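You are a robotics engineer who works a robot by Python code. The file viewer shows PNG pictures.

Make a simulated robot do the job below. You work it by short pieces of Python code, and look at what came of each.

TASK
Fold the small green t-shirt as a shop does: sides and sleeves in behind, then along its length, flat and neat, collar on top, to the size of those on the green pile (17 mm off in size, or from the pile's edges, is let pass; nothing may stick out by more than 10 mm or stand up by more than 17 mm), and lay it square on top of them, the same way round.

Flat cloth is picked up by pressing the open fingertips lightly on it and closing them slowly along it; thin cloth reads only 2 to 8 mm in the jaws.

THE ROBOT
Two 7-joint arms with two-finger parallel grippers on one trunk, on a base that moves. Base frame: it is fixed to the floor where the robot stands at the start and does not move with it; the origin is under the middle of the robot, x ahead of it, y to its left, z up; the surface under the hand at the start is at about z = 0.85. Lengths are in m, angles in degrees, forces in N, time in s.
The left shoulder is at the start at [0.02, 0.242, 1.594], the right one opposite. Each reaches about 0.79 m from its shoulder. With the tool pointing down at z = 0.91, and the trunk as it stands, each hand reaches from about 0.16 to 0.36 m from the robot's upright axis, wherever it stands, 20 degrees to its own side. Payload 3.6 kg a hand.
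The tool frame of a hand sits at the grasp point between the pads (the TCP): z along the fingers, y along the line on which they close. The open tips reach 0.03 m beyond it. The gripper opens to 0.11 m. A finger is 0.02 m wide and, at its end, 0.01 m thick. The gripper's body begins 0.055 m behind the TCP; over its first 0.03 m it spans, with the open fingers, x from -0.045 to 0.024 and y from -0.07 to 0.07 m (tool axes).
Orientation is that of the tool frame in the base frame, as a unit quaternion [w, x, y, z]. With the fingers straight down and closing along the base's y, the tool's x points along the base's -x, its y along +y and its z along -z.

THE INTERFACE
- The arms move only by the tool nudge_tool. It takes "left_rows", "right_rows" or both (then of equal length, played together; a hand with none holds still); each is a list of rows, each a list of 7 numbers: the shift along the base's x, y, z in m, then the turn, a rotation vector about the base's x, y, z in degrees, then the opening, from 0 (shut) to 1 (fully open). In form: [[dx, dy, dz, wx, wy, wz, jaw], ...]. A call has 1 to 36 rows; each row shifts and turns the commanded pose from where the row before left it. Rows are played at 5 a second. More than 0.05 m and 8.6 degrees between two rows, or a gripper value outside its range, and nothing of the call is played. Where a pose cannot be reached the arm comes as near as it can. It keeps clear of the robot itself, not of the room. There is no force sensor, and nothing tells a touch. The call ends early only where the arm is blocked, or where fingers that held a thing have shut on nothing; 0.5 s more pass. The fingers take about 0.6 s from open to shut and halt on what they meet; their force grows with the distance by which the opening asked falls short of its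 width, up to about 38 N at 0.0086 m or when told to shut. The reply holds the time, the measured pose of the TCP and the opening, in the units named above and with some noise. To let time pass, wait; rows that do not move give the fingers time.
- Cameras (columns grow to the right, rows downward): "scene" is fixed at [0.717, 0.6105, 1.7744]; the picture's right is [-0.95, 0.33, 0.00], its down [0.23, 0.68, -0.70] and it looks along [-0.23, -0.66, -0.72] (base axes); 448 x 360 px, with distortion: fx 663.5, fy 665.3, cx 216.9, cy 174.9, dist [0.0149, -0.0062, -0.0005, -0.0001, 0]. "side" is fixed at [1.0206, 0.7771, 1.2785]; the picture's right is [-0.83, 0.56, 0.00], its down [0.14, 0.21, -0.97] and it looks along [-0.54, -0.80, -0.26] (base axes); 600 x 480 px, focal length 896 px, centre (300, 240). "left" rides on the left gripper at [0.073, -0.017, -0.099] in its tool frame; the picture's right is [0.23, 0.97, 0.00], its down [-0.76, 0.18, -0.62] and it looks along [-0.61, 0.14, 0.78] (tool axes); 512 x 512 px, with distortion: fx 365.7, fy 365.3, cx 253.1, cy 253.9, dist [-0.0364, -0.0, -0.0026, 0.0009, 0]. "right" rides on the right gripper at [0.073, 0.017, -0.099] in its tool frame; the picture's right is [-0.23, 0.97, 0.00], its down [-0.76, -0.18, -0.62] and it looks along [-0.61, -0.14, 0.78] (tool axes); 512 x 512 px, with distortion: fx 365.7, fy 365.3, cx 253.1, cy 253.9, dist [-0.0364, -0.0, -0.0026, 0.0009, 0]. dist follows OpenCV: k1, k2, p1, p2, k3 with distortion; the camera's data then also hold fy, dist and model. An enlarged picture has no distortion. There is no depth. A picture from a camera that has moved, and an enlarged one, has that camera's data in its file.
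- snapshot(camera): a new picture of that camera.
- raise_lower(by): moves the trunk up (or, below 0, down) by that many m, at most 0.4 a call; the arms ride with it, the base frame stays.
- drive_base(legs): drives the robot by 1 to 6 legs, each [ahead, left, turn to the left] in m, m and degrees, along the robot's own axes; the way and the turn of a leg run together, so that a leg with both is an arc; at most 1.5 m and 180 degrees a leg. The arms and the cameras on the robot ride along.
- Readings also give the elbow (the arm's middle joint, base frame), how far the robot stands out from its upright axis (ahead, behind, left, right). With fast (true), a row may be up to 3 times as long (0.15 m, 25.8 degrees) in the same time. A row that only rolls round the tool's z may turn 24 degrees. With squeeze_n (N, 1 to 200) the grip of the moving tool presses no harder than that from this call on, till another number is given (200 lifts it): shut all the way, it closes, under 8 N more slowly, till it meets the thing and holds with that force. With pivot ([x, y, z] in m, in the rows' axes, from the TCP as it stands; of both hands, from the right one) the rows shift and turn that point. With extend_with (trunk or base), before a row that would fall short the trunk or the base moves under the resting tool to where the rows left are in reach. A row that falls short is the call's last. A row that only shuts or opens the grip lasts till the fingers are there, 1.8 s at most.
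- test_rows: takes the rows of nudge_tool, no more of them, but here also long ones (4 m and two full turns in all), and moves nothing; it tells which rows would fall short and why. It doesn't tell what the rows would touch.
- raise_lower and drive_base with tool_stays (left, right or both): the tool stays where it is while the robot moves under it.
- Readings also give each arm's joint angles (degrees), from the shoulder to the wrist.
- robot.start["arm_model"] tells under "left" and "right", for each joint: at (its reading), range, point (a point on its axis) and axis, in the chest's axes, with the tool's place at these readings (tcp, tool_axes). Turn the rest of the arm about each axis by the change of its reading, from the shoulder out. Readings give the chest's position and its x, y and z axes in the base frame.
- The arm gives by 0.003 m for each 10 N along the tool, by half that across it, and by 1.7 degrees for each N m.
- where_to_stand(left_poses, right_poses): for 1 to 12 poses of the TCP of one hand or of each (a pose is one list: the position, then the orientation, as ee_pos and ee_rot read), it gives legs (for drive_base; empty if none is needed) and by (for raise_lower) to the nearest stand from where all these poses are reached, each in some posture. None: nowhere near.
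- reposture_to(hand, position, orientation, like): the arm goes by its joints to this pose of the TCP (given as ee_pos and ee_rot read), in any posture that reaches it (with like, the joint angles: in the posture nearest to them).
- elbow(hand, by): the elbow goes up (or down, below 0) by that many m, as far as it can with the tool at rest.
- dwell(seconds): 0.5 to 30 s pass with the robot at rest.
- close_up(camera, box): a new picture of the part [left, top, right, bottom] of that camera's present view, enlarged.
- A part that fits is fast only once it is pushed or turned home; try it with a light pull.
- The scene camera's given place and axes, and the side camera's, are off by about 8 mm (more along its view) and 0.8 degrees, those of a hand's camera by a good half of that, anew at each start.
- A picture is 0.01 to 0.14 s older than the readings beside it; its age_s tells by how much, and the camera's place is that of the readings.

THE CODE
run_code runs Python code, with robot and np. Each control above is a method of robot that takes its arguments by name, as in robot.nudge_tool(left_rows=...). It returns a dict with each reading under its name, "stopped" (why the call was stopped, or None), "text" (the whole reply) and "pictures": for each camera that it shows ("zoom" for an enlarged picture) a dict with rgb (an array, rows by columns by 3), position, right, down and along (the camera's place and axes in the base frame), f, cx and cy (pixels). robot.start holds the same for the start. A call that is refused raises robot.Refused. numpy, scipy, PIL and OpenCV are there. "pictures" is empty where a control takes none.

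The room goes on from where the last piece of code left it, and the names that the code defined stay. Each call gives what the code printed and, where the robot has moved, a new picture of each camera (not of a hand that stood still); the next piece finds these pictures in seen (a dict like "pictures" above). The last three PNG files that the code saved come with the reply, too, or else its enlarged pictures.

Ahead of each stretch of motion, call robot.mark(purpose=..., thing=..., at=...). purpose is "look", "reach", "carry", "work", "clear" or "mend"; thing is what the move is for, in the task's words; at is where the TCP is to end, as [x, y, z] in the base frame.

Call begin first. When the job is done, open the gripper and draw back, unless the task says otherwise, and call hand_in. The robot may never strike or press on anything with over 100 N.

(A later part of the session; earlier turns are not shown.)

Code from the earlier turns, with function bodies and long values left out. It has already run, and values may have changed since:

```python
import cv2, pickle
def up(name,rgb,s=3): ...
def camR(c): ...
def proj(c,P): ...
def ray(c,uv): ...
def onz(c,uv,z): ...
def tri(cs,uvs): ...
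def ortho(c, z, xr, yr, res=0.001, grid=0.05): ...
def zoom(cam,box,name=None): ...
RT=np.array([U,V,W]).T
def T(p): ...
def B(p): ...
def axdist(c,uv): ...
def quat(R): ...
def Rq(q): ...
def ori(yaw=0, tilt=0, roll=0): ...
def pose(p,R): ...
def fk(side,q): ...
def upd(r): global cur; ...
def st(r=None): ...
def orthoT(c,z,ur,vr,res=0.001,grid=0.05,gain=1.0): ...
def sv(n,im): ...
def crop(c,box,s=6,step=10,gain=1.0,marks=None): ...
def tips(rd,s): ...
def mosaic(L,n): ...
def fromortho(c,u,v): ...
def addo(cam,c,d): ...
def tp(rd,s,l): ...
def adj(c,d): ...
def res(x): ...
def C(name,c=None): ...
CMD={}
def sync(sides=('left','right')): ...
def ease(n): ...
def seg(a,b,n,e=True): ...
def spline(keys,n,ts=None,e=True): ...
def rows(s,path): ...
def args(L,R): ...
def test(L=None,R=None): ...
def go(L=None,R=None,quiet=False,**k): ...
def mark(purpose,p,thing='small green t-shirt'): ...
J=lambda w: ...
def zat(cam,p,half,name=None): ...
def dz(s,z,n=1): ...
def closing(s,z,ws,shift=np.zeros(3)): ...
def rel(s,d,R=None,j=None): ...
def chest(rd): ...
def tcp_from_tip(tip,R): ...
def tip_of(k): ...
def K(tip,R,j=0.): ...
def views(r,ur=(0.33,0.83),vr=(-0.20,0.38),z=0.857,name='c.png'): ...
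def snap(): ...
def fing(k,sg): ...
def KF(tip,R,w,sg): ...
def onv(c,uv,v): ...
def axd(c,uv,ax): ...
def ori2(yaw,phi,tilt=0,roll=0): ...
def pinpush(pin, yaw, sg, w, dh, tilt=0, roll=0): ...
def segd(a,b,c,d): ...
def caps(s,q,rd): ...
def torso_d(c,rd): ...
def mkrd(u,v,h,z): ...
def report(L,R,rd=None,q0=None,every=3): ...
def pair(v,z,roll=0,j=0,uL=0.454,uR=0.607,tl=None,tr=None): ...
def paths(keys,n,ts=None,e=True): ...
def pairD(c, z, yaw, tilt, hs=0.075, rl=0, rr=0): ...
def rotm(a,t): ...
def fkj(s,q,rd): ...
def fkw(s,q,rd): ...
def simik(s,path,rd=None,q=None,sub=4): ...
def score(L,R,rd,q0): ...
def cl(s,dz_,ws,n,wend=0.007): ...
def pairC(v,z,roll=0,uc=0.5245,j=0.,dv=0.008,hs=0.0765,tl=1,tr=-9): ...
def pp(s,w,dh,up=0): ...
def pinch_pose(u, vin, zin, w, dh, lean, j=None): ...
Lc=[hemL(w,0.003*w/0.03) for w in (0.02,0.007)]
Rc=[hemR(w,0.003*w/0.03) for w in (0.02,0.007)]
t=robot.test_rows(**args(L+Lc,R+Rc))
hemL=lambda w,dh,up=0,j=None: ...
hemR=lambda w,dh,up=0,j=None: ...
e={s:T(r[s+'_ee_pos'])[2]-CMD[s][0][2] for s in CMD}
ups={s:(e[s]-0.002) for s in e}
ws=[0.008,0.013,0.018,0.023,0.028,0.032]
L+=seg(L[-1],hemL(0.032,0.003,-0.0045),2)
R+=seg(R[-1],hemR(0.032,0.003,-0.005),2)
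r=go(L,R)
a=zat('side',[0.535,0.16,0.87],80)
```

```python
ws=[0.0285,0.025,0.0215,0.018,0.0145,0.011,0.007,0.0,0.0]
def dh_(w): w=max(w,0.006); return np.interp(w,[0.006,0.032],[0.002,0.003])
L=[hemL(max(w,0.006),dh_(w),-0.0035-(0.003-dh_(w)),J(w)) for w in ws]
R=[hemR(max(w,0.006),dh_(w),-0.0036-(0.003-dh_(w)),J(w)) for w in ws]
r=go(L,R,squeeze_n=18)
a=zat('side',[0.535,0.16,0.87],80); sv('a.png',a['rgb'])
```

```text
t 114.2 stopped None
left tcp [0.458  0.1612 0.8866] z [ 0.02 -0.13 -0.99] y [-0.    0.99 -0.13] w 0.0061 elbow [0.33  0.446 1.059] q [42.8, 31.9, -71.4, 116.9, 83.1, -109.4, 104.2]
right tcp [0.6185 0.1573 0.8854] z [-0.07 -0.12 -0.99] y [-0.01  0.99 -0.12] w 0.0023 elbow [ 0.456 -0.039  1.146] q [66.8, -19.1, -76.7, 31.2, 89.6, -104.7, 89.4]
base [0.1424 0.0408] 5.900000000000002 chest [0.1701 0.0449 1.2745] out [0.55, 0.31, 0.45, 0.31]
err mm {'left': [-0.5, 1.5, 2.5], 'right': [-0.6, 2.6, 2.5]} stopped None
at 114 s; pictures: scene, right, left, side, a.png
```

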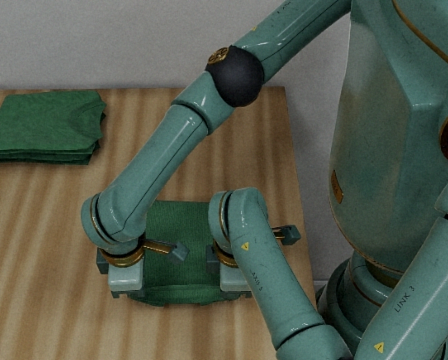

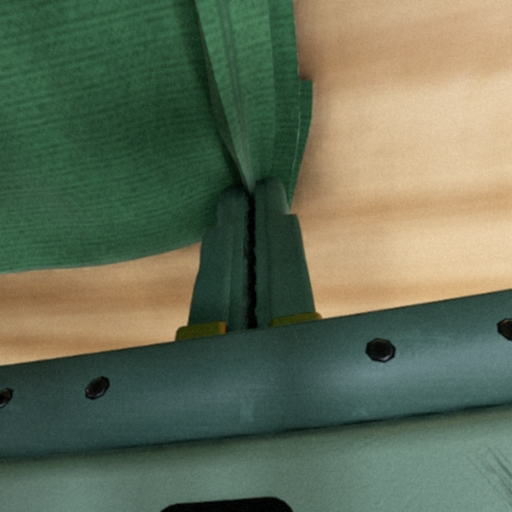

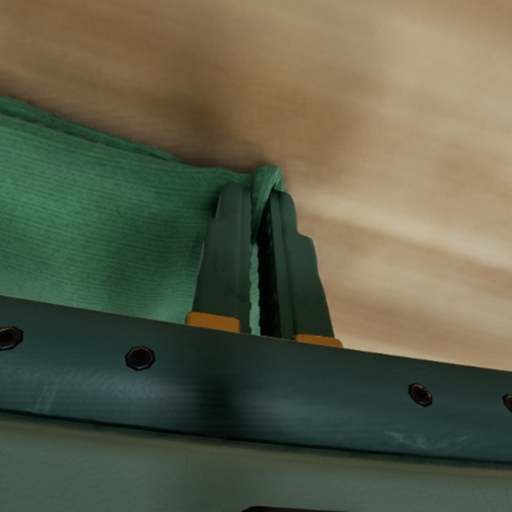

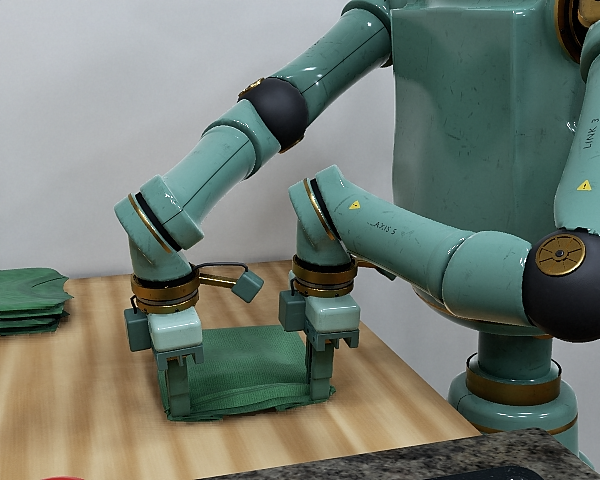

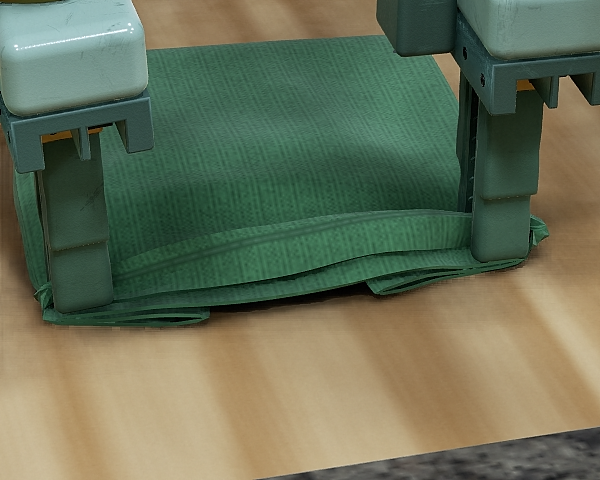

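```python
a=zat('side',[0.605,0.15,0.865],40); c=zoom('right',[140,90,360,310]); zs=zat('scene',[0.59,0.16,0.865],40)
sv('a.png',np.hstack([a['rgb'],np.pad(np.clip(zs['rgb']*1.5,0,255).astype(np.uint8),((0,480-zs['rgb'].shape[0]),(0,0),(0,0)))])); sv('b.png',np.clip(c['rgb']*1.3,0,255).astype(np.uint8))
```

```text
at 114 s; pictures: a.png, b.png
```

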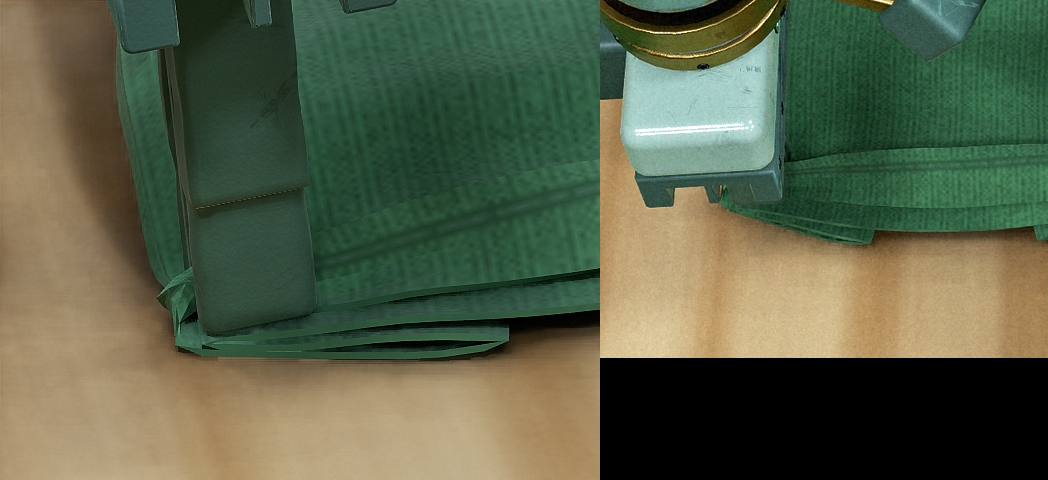

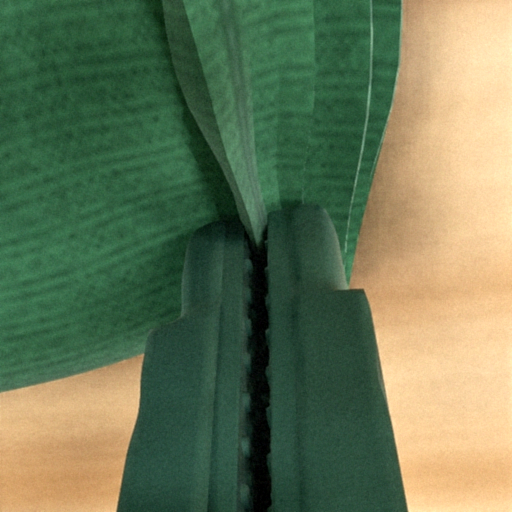

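```python
R=[hemR(w,dh_(w),-0.0030-(0.003-dh_(w))) for w in (0.008,0.013,0.018,0.023,0.028,0.032)]
R+=seg(R[-1],hemR(0.032,0.0006,-0.0060),3)
r=go(None,R)
a=zat('side',[0.605,0.15,0.865],40); c=zoom('right',[140,90,360,310]); sv('a.png',a['rgb']); sv('b.png',np.clip(c['rgb']*1.3,0,255).astype(np.uint8))
```

```text
t 116.5 stopped None
left tcp [0.4583 0.1607 0.8868] z [ 0.02 -0.13 -0.99] y [ 0.    0.99 -0.13] w 0.0061 elbow [0.33  0.446 1.059] q [42.8, 31.8, -71.4, 116.7, 83.2, -109.3, 104.0]
right tcp [0.6185 0.1658 0.8855] z [-0.07 -0.02 -1.  ] y [-0.    1.   -0.02] w 0.0319 elbow [ 0.462 -0.057  1.137] q [65.5, -15.5, -75.0, 37.4, 89.2, -100.9, 88.8]
base [0.1424 0.0408] 5.900000000000002 chest [0.1697 0.0444 1.2746] out [0.55, 0.31, 0.45, 0.31]
err mm {'left': [-0.2, 1.0, 2.7], 'right': [-0.6, 1.4, 3.6]} stopped None
at 116 s; pictures: scene, right, side, a.png, b.png
```

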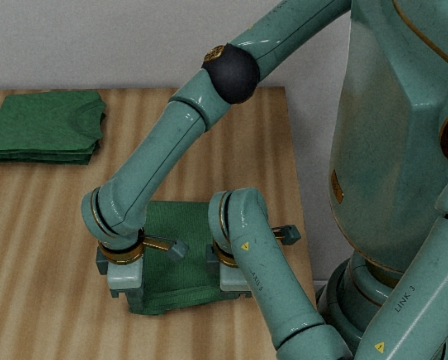

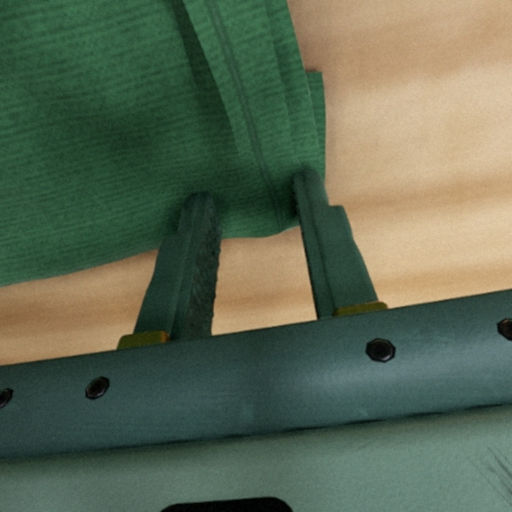

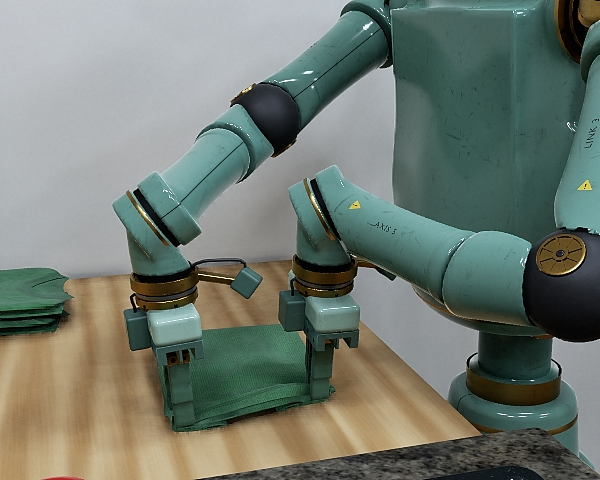

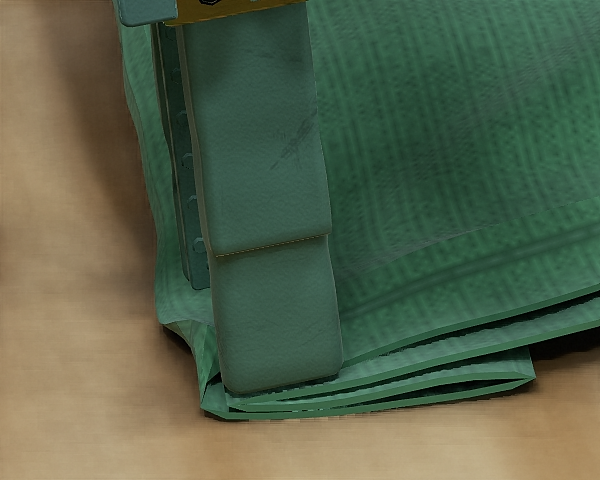

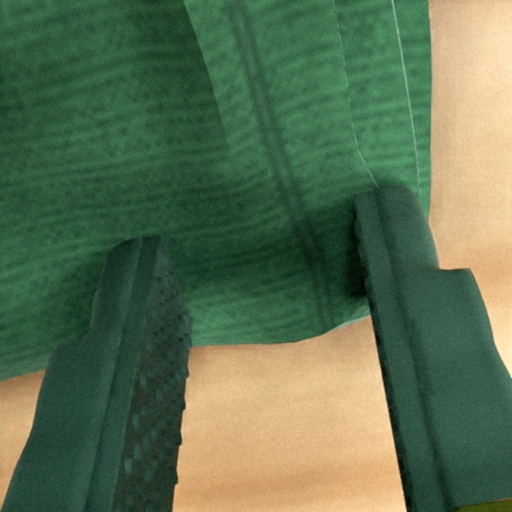

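```python
ws=[0.0285,0.025,0.0215,0.018,0.0145,0.011,0.007,0.0,0.0]
R=[hemR(max(w,0.006),0.0006,-0.0052,J(w)) for w in ws]
r=go(None,R,squeeze_n=18)
a=zat('side',[0.605,0.15,0.865],40); c=zoom('right',[140,90,360,310]); sv('a.png',a['rgb']); sv('b.png',np.clip(c['rgb']*1.3,0,255).astype(np.uint8))
```

```text
t 118.3 stopped None
left tcp [0.4583 0.1608 0.8867] z [ 0.02 -0.13 -0.99] y [ 0.    0.99 -0.13] w 0.0061 elbow [0.33  0.446 1.059] q [42.8, 31.8, -71.4, 116.7, 83.2, -109.4, 104.0]
right tcp [0.6184 0.1546 0.8855] z [-0.07 -0.04 -1.  ] y [-0.01  1.   -0.04] w 0.0023 elbow [ 0.466 -0.069  1.132] q [65.0, -13.1, -75.3, 41.5, 89.7, -103.2, 91.0]
base [0.1424 0.0408] 5.900000000000002 chest [0.1699 0.0447 1.2745] out [0.55, 0.31, 0.45, 0.31]
err mm {'left': [-0.2, 1.1, 2.6], 'right': [-0.7, 2.5, 2.7]} stopped None
at 118 s; pictures: scene, right, side, a.png, b.png
```

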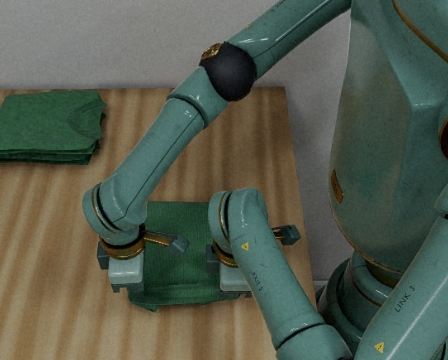

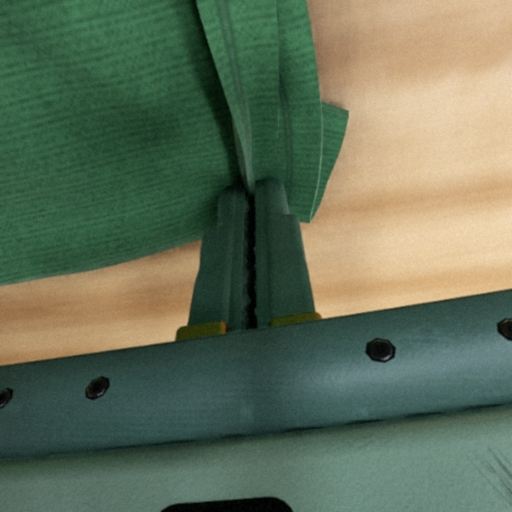

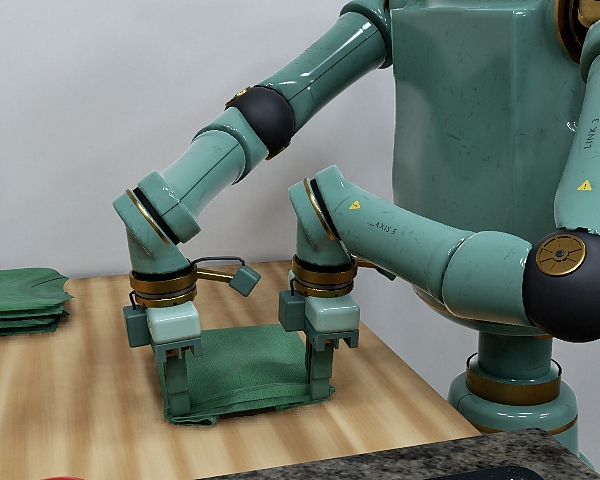

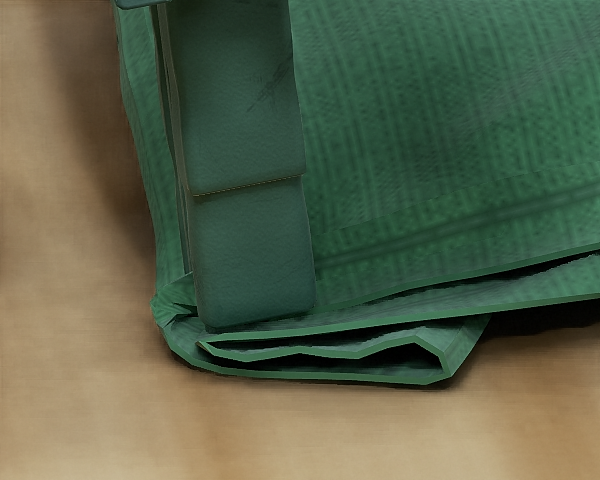

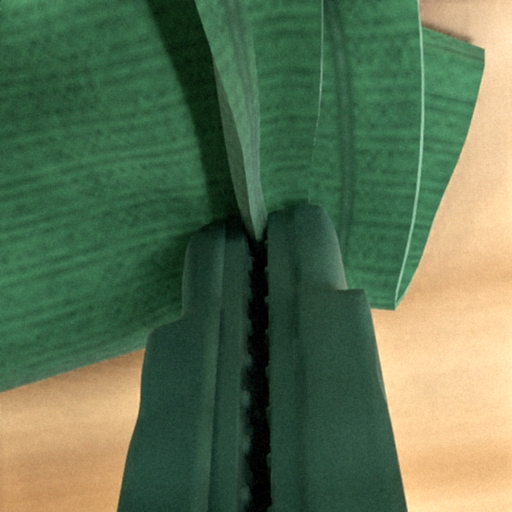

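```python
R=[hemR(w,0.0006,-0.0045) for w in (0.008,0.014,0.020,0.026,0.032)]
hemR2=lambda w,dh,up=0,j=None: pinch_pose(0.6165,0.135,0.8575+up,w,dh,-4,j)
R+=spline([R[-1],hemR(0.032,0.0006,0.008),hemR2(0.046,0.003,0.010),hemR2(0.046,0.003,-0.0035)],9,e=False)
r=go(None,R)
print('tips',[ (T(r['right_ee_pos'])+(RT.T@Rq(r['right_ee_rot']))@np.array([0,y,0.03])) for y in (-0.023,0.033)])
a=zat('side',[0.605,0.15,0.865],40); c=zoom('right',[140,90,360,310]); sv('a.png',a['rgb']); sv('b.png',np.clip(c['rgb']*1.3,0,255).astype(np.uint8))
```

```text
t 121.6 stopped None
left tcp [0.4582 0.1607 0.8868] z [ 0.02 -0.13 -0.99] y [ 0.    0.99 -0.13] w 0.0061 elbow [0.33  0.446 1.059] q [42.8, 31.8, -71.4, 116.7, 83.2, -109.4, 104.0]
right tcp [0.6178 0.1603 0.886 ] z [-0.07 -0.05 -1.  ] y [-0.    1.   -0.05] w 0.046 elbow [ 0.461 -0.055  1.138] q [65.5, -16.0, -74.8, 36.8, 89.1, -103.2, 89.7]
base [0.1425 0.0407] 5.900000000000002 chest [0.1694 0.0439 1.2745] out [0.55, 0.31, 0.45, 0.31]
err mm {'left': [-0.3, 0.9, 2.7], 'right': [-0.7, 0.7, 3.3]} stopped None
tips [array([0.6158, 0.1358, 0.8573]), array([0.6156, 0.1917, 0.8544])]
at 122 s; pictures: scene, right, side, a.png, b.png
```

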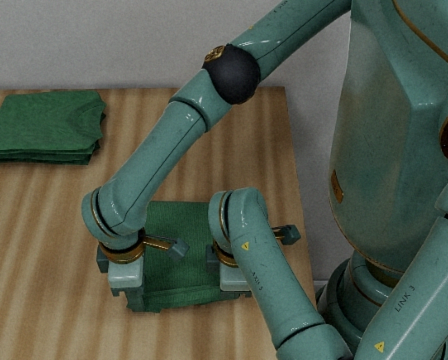

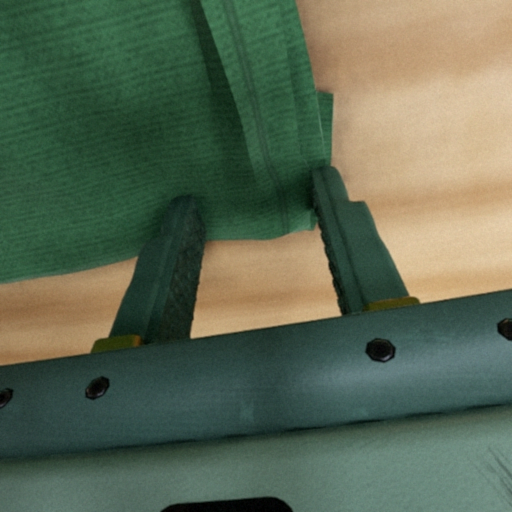

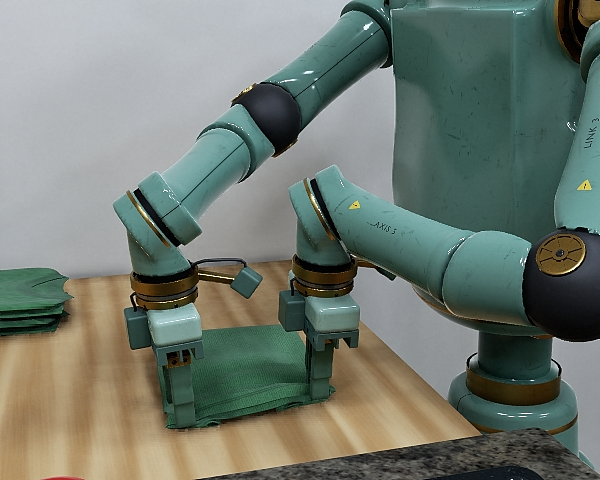

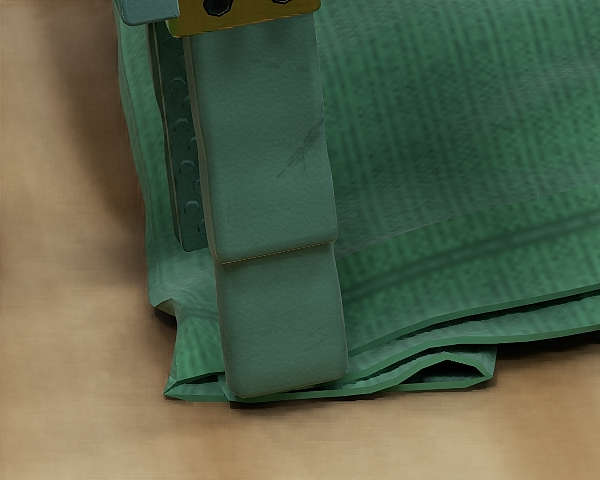

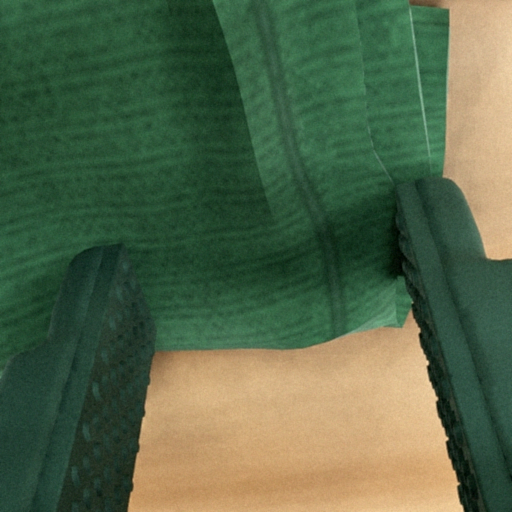

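```python
ws=[0.042,0.038,0.034,0.030,0.026,0.022,0.018,0.0145,0.011,0.007,0.0,0.0]
def dh2(w): return np.interp(w,[0.007,0.046],[0.0022,0.003])
R=[hemR2(max(w,0.007),dh2(w),-0.0038-(0.003-dh2(w)),J(w)) for w in ws]
r=go(None,R,squeeze_n=18)
a=zat('side',[0.605,0.14,0.865],40); c=zoom('right',[140,90,360,310]); sv('a.png',a['rgb']); sv('b.png',np.clip(c['rgb']*1.3,0,255).astype(np.uint8))
```

```text
t 125.0 stopped None
left tcp [0.4584 0.1607 0.8867] z [ 0.02 -0.13 -0.99] y [ 0.    0.99 -0.13] w 0.0061 elbow [0.33  0.446 1.059] q [42.8, 31.8, -71.4, 116.7, 83.2, -109.4, 104.0]
right tcp [0.618  0.1446 0.8858] z [-0.07 -0.13 -0.99] y [-0.01  0.99 -0.13] w 0.0065 elbow [ 0.462 -0.058  1.137] q [65.6, -15.4, -75.7, 37.6, 89.7, -108.1, 92.9]
base [0.1424 0.0408] 5.900000000000002 chest [0.1701 0.0444 1.2742] out [0.55, 0.31, 0.45, 0.31]
err mm {'left': [-0.1, 1.0, 2.6], 'right': [-0.5, 2.3, 3.7]} stopped None
at 125 s; pictures: scene, right, side, a.png, b.png
```

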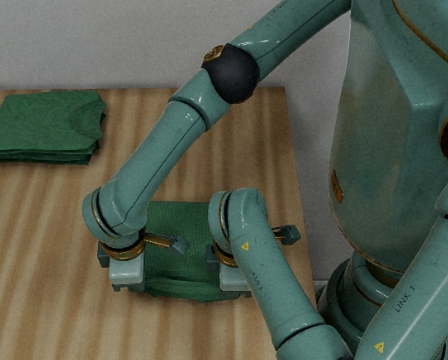

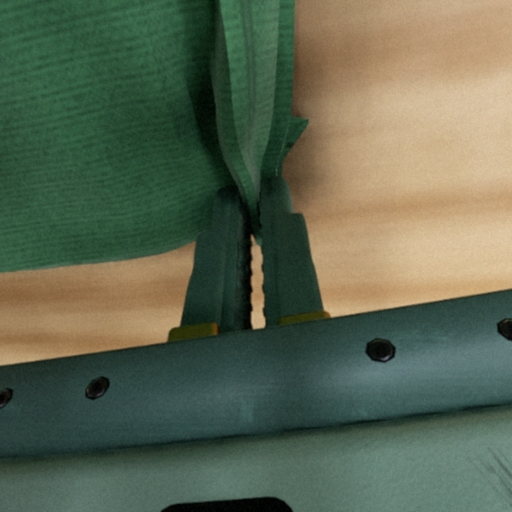

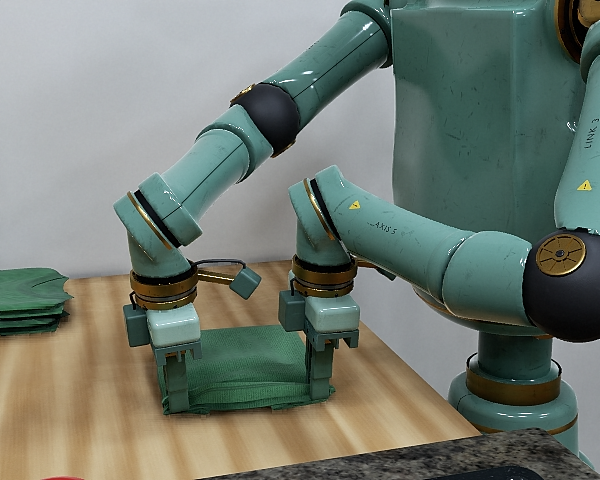

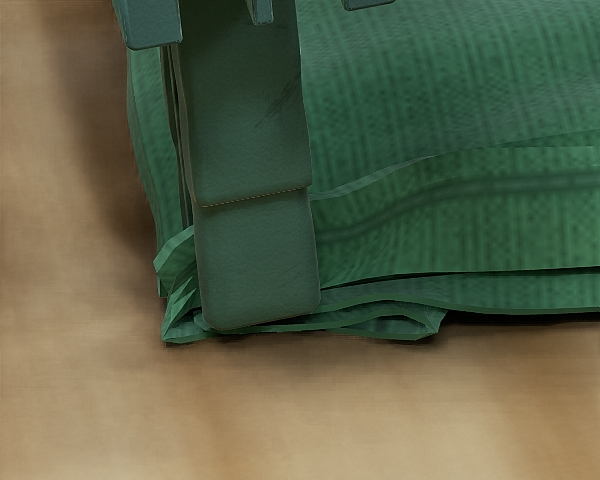

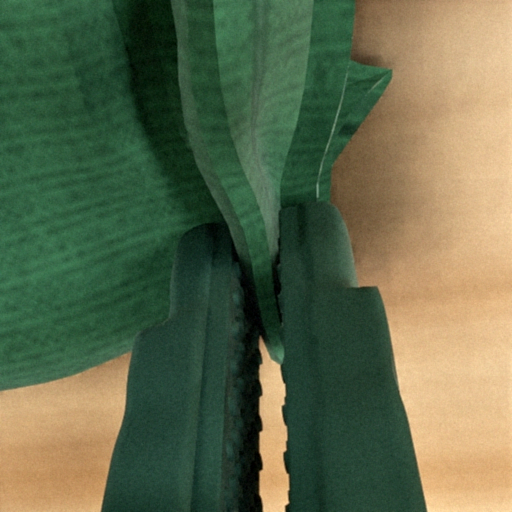

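```python
def arcp(c,rL,rR,ang,roll,uL=0.459,uR=0.614,tl=0,tr=-8,z0=0.862):
    a=np.radians(ang)
    return K([uL,c+0.003+rL*np.cos(a),z0+rL*np.sin(a)],ori(0,tl,roll)),K([uR,c-0.003+rR*np.cos(a),z0+rR*np.sin(a)],ori(0,tr,roll))
keys=[(CMD['left'],CMD['right']),arcp(-0.035,0.185,0.173,8,-4,uR=0.616,tr=-5),arcp(-0.035,0.185,0.173,30,0),arcp(-0.035,0.186,0.174,60,0),arcp(-0.037,0.186,0.174,85,-3),arcp(-0.045,0.176,0.164,98,-6)]
L,R=paths(keys,20,ts=[0,0.7,1.7,3,4.1,4.9])
q=report(L,R,every=4)
t=robot.test_rows(**args(L,R)); print(t['text'])
if 'every row is in reach' in t['text']:
    mark('mend',L[-1][0]); r=go(L[:8],R[:8])
    a=zat('side',[0.535,0.12,0.90],90); sv('a.png',a['rgb'])
```

```text
3 L [  50   29  -74  118   93 -119  115] 0.000 R [  66   -8  -73   51   96 -114  100] 0.000 arms 0.026 torso 0.064 0.144 wall 0.158 elz 1.08 1.14
7 L [  66   22  -79  121  112 -128  133] 0.000 R [  70    1  -70   66  111 -125  110] 0.000 arms 0.031 torso 0.053 0.184 wall 0.158 elz 1.13 1.15
11 L [  78   10  -81  115  124 -128  142] 0.000 R [  76   13  -70   81  125 -132  118] 0.000 arms 0.031 torso 0.045 0.222 wall 0.144 elz 1.19 1.18
15 L [  80   -3  -79  104  123 -127  143] 0.000 R [  80   25  -73   90  134 -136  120] 0.000 arms 0.032 torso 0.051 0.222 wall 0.083 elz 1.20 1.21
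19 L [  76  -10  -78   97  116 -126  140] 0.000 R [  79   30  -74   93  134 -137  119] 0.000 arms 0.032 torso 0.063 0.226 wall 0.055 elz 1.18 1.20
every row is in reach
t 127.8 stopped None
left tcp [0.4585 0.1235 0.9929] z [ 0.  0. -1.] y [-0.  1.  0.] w 0.0061 elbow [0.421 0.406 1.135] q [66.4, 22.5, -79.9, 121.1, 112.0, -127.4, 133.3]
right tcp [0.6183 0.1073 0.9858] z [-0.14 -0.   -0.99] y [-0.  1. -0.] w 0.0061 elbow [ 0.505 -0.145  1.162] q [72.4, 1.6, -73.0, 66.4, 112.7, -122.1, 109.1]
base [0.1424 0.0408] 5.900000000000002 chest [0.1711 0.0441 1.2738] out [0.56, 0.31, 0.4, 0.3]
err mm {'left': [-0.5, 0.5, -0.2], 'right': [0.1, 0.3, -0.4]} stopped None
at 128 s; pictures: scene, right, left, side, a.png
```

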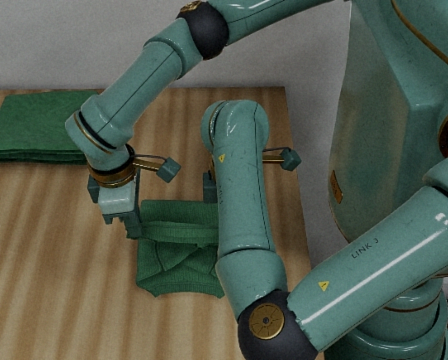

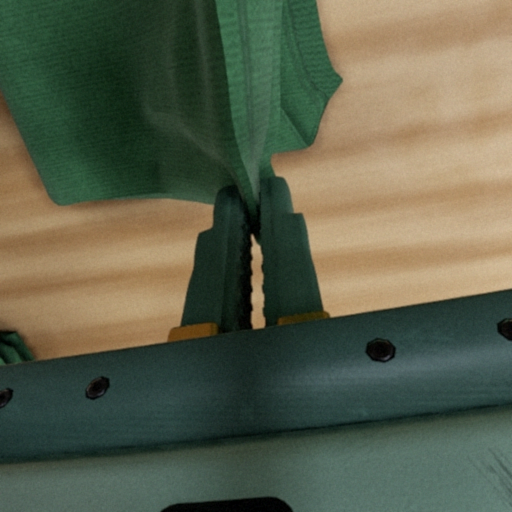

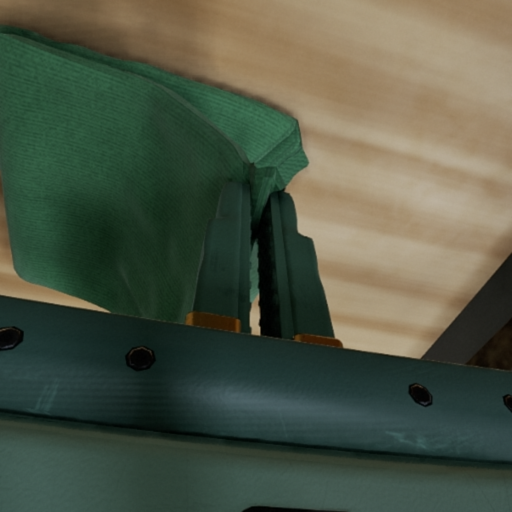

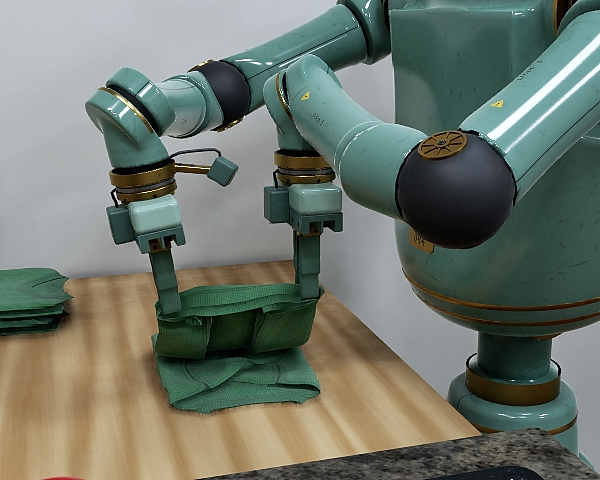

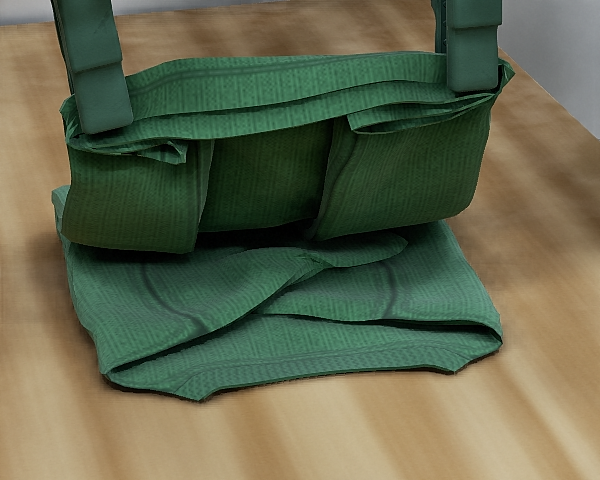

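```python
for s,px in (('right',[(343,79),(311,147)]),('left',[(308,167),(298,120)])): print(s,'tip, shoulder',T(onz(C(s),px,0.855)))
r=go(L[8:],R[8:])
zs=zat('scene',[0.535,0.08,0.865],95)
def orthoL(c,z,ur,vr,res,gain):  # labels centred on their lines
    im=orthoT(c,z,ur,vr,res,0,gain); ov=im.copy()
    for x in np.arange(np.ceil(ur[0]/0.02)*0.02,ur[1],0.02):
        r_=int(round((ur[1]-x)/res)); cv2.line(ov,(30,r_),(im.shape[1],r_),(255,255,255),1)
        for o in (im,ov): cv2.putText(o,'%d'%round(x*1000),(0,r_+4),0,0.38,(255,255,0),1)
    for y in np.arange(np.ceil(vr[0]/0.02)*0.02,vr[1],0.02):
        r_=int(round((vr[1]-y)/res)); cv2.line(ov,(r_,16),(r_,im.shape[0]),(255,255,255),1); s_='%d'%round(y*1000)
        for o in (im,ov): cv2.putText(o,s_,(r_-4*len(s_),12),0,0.38,(255,255,0),1)
    return cv2.addWeighted(im,0.8,ov,0.2,0)
sv('b.png',orthoL(zs,0.855,(0.42,0.66),(-0.08,0.22),0.0004,1.6))
a=zat('side',[0.535,0.05,0.92],120); sv('a.png',a['rgb'])
```

```text
right tip, shoulder [[0.5892 0.1629 0.855 ]
 [0.625  0.1385 0.855 ]]
left tip, shoulder [[0.4813 0.1689 0.855 ]
 [0.452  0.1523 0.855 ]]
t 130.7 stopped None
left tcp [ 0.4585 -0.0639  1.0659] z [-0.   -0.1  -0.99] y [-0.    0.99 -0.1 ] w 0.0061 elbow [0.461 0.236 1.182] q [76.1, -9.7, -78.2, 97.0, 116.4, -125.1, 140.1]
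right tcp [ 0.6178 -0.0678  1.0538] z [-0.14 -0.1  -0.98] y [ 0.    0.99 -0.1 ] w 0.0061 elbow [ 0.504 -0.3    1.215] q [81.6, 30.9, -77.3, 93.4, 133.2, -132.6, 116.7]
base [0.1425 0.0407] 5.900000000000002 chest [0.171  0.0439 1.2739] out [0.55, 0.31, 0.3, 0.45]
err mm {'left': [-0.5, -0.5, -0.2], 'right': [-0.4, -0.0, -0.1]} stopped None
at 131 s; pictures: scene, right, left, side, b.png, a.png
```

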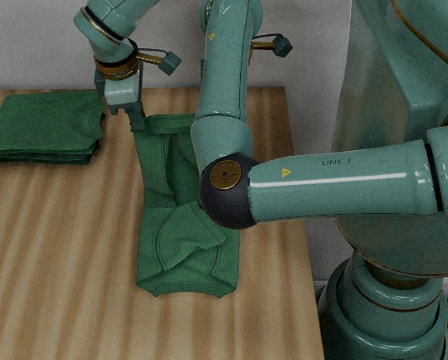

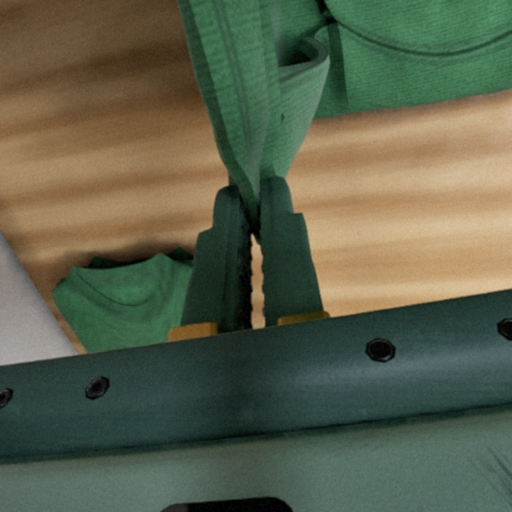

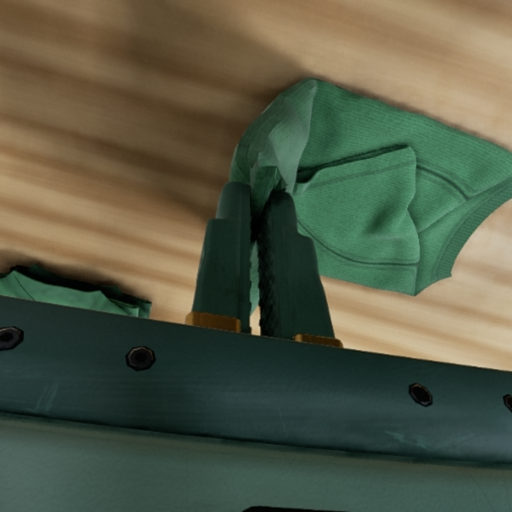

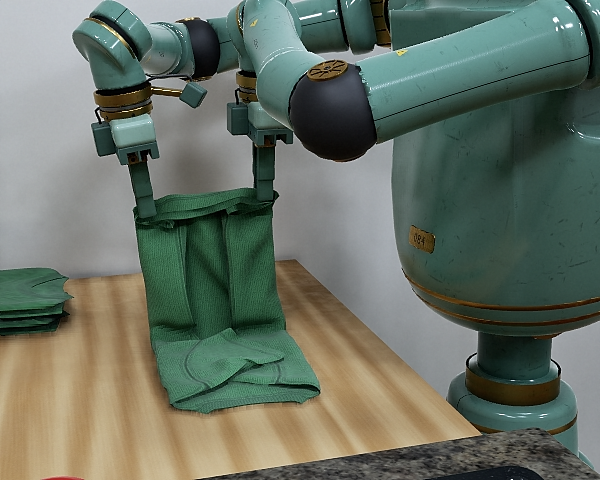

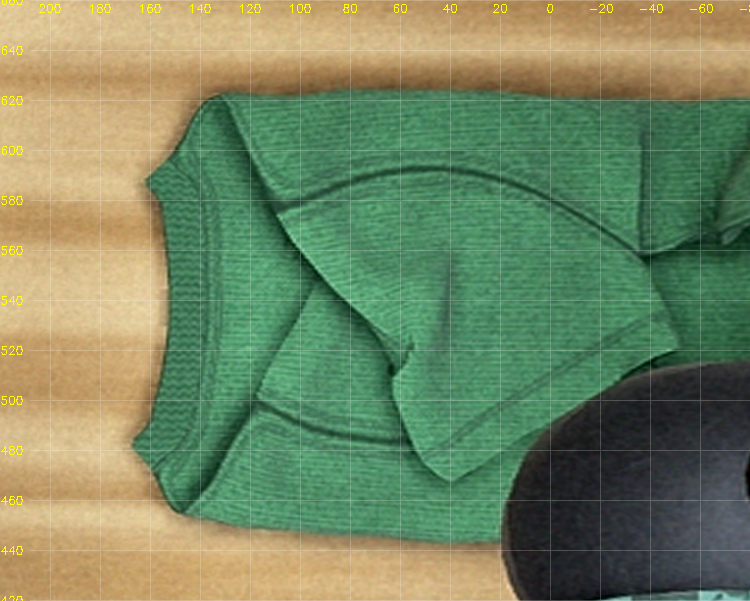

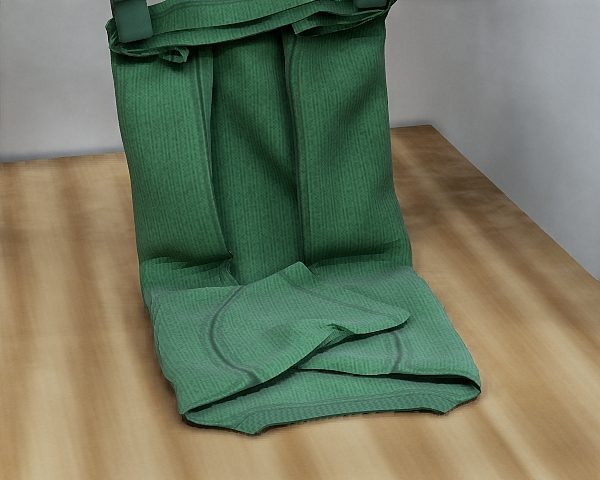

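```python
def arc2(ang,roll,f=1.0,tl=0,tr=-8):
    a=np.radians(ang)
    return K([0.459,-0.050+0.167*f*np.cos(a),0.866+0.167*f*np.sin(a)],ori(0,tl,roll)),K([0.612,-0.056+0.153*f*np.cos(a),0.866+0.153*f*np.sin(a)],ori(0,tr,roll))
low=(K([0.459,-0.072,1.022],ori(0,0,-6)),K([0.613,-0.076,1.010],ori(0,-8,-6)))
keys=[(CMD['left'],CMD['right']),low,arc2(78,-3,0.97),arc2(50,0,0.97),arc2(22,0,0.98,1,-7),arc2(3,0,1,1,-6)]
L,R=paths(keys,24,ts=[0,0.6,1.8,3,4.2,5.1])
q=report(L,R,every=6)
t=robot.test_rows(**args(L,R)); print(t['text'])
if 'every row is in reach' in t['text']:
    mark('mend',L[-1][0]); r=go(L,R)
    a=zat('side',[0.535,0.10,0.87],85); sv('a.png',a['rgb'])
    zs=zat('scene',[0.535,0.06,0.865],85); sv('b.png',orthoL(zs,0.862,(0.42,0.66),(-0.09,0.20),0.0004,1.6))
```

```text
5 L [  75   -9  -79   97  115 -125  140] 0.000 R [  79   30  -76   93  130 -131  115] 0.000 arms 0.031 torso 0.061 0.223 wall 0.054 elz 1.17 1.20
11 L [  75    5  -81  111  119 -127  141] 0.000 R [  76   19  -74   85  124 -127  115] 0.000 arms 0.029 torso 0.044 0.218 wall 0.115 elz 1.17 1.18
17 L [  62   18  -81  117  105 -126  132] 0.000 R [  68    7  -73   72  108 -119  107] 0.000 arms 0.029 torso 0.046 0.197 wall 0.158 elz 1.11 1.14
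23 L [  52   21  -80  113   91 -121  121] 0.000 R [  63    2  -73   63   97 -111   99] 0.000 arms 0.027 torso 0.052 0.170 wall 0.158 elz 1.07 1.12
every row is in reach
t 136.3 stopped None
left tcp [0.4579 0.1179 0.9037] z [ 0.02  0.   -1.  ] y [-0.  1.  0.] w 0.0061 elbow [0.381 0.397 1.073] q [52.2, 21.4, -80.5, 113.4, 91.4, -121.0, 121.2]
right tcp [0.6146 0.0978 0.9039] z [-0.1  -0.   -0.99] y [ 0.  1. -0.] w 0.0061 elbow [ 0.482 -0.148  1.114] q [62.7, 1.7, -72.0, 63.7, 96.3, -112.4, 100.0]
base [0.1424 0.0408] 5.900000000000002 chest [0.1711 0.0443 1.2736] out [0.55, 0.31, 0.39, 0.3]
err mm {'left': [-0.6, 1.1, -1.0], 'right': [-0.5, 1.0, 0.1]} stopped None
at 137 s; pictures: scene, right, left, side, a.png, b.png
```

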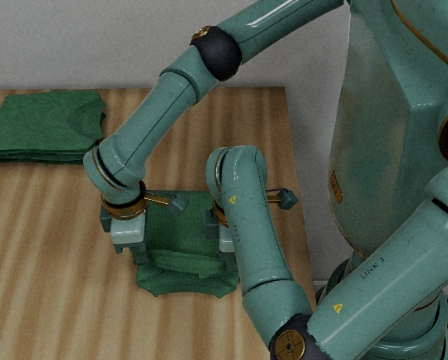

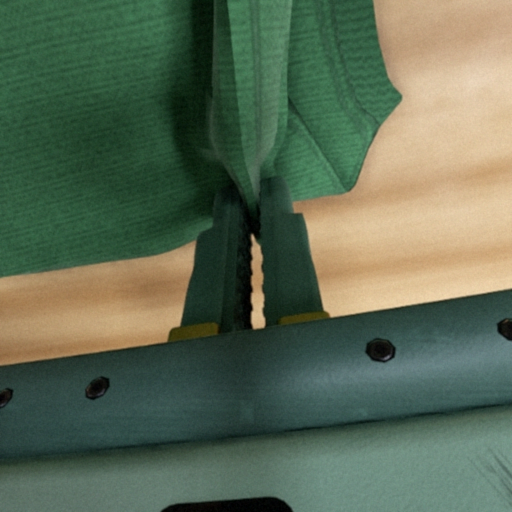

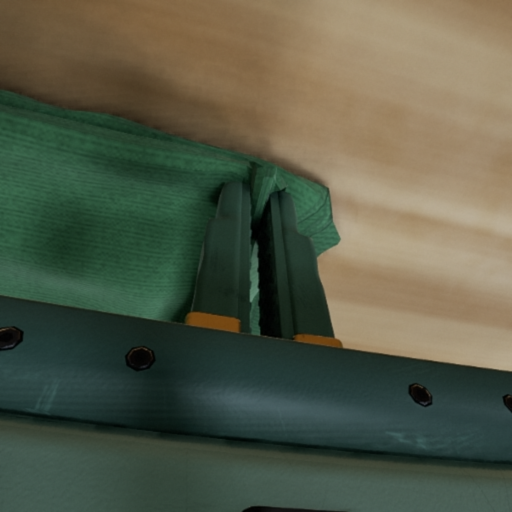

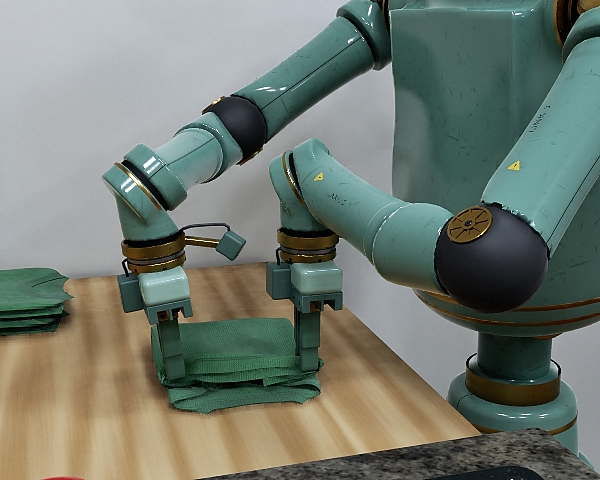

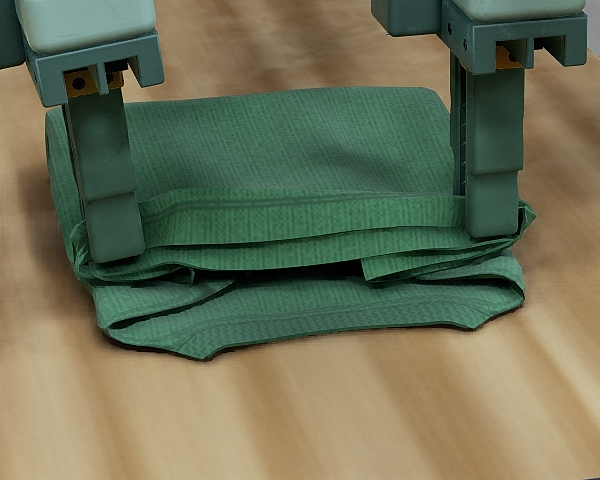

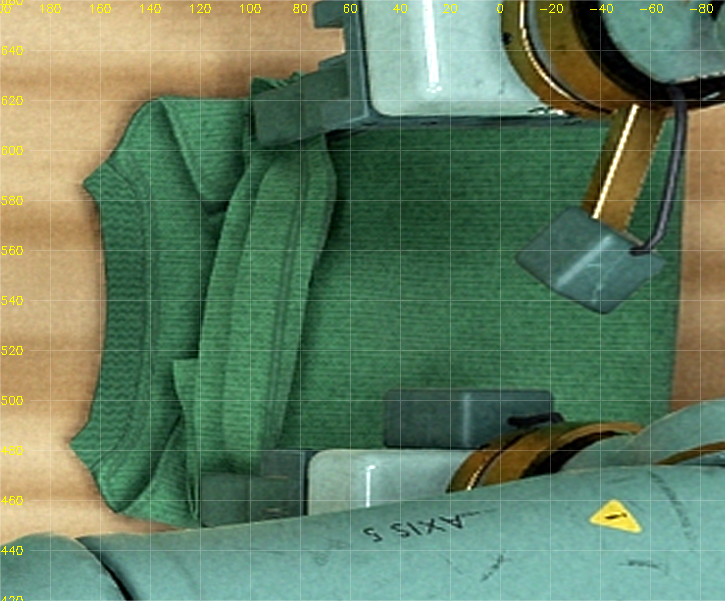

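```python
uL_=lambda w,z,v=0.117: pinch_pose(0.459,v,z,w,0.0,1)
uR_=lambda w,z,v=0.098: pinch_pose(0.611,v,z,w,0.0,-6)
a,b=uL_(0.006,0.8605),uR_(0.006,0.8600); a[2]=0; b[2]=0
L=seg(CMD['left'],a,3); R=seg(CMD['right'],b,3)
for t_ in np.arange(1,9)/8:
    L.append(uL_(0.006+0.027*t_,0.8605-0.0015*t_)); R.append(uR_(0.006+0.040*t_,0.8600-0.0015*t_))
r=go(L,R)
a=zat('side',[0.535,0.10,0.87],85); sv('a.png',a['rgb'])
zs=zat('scene',[0.535,0.06,0.865],85); sv('b.png',orthoL(zs,0.862,(0.42,0.66),(-0.09,0.20),0.0004,1.6))
```

```text
t 139.3 stopped None
left tcp [0.4582 0.1334 0.8895] z [ 0.02 -0.   -1.  ] y [-0.  1. -0.] w 0.0308 elbow [0.368 0.411 1.067] q [49.9, 24.2, -79.8, 113.3, 87.8, -117.9, 116.7]
right tcp [0.6139 0.1216 0.8894] z [-0.11 -0.   -0.99] y [ 0.  1. -0.] w 0.0464 elbow [ 0.475 -0.117  1.114] q [62.3, -4.1, -72.2, 55.0, 92.8, -108.8, 95.9]
base [0.1425 0.0407] 5.900000000000002 chest [0.1708 0.0441 1.2736] out [0.55, 0.31, 0.4, 0.3]
err mm {'left': [-0.3, -0.1, 0.5], 'right': [-0.3, 0.6, 1.1]} stopped None
at 139 s; pictures: scene, right, left, side, a.png, b.png
```

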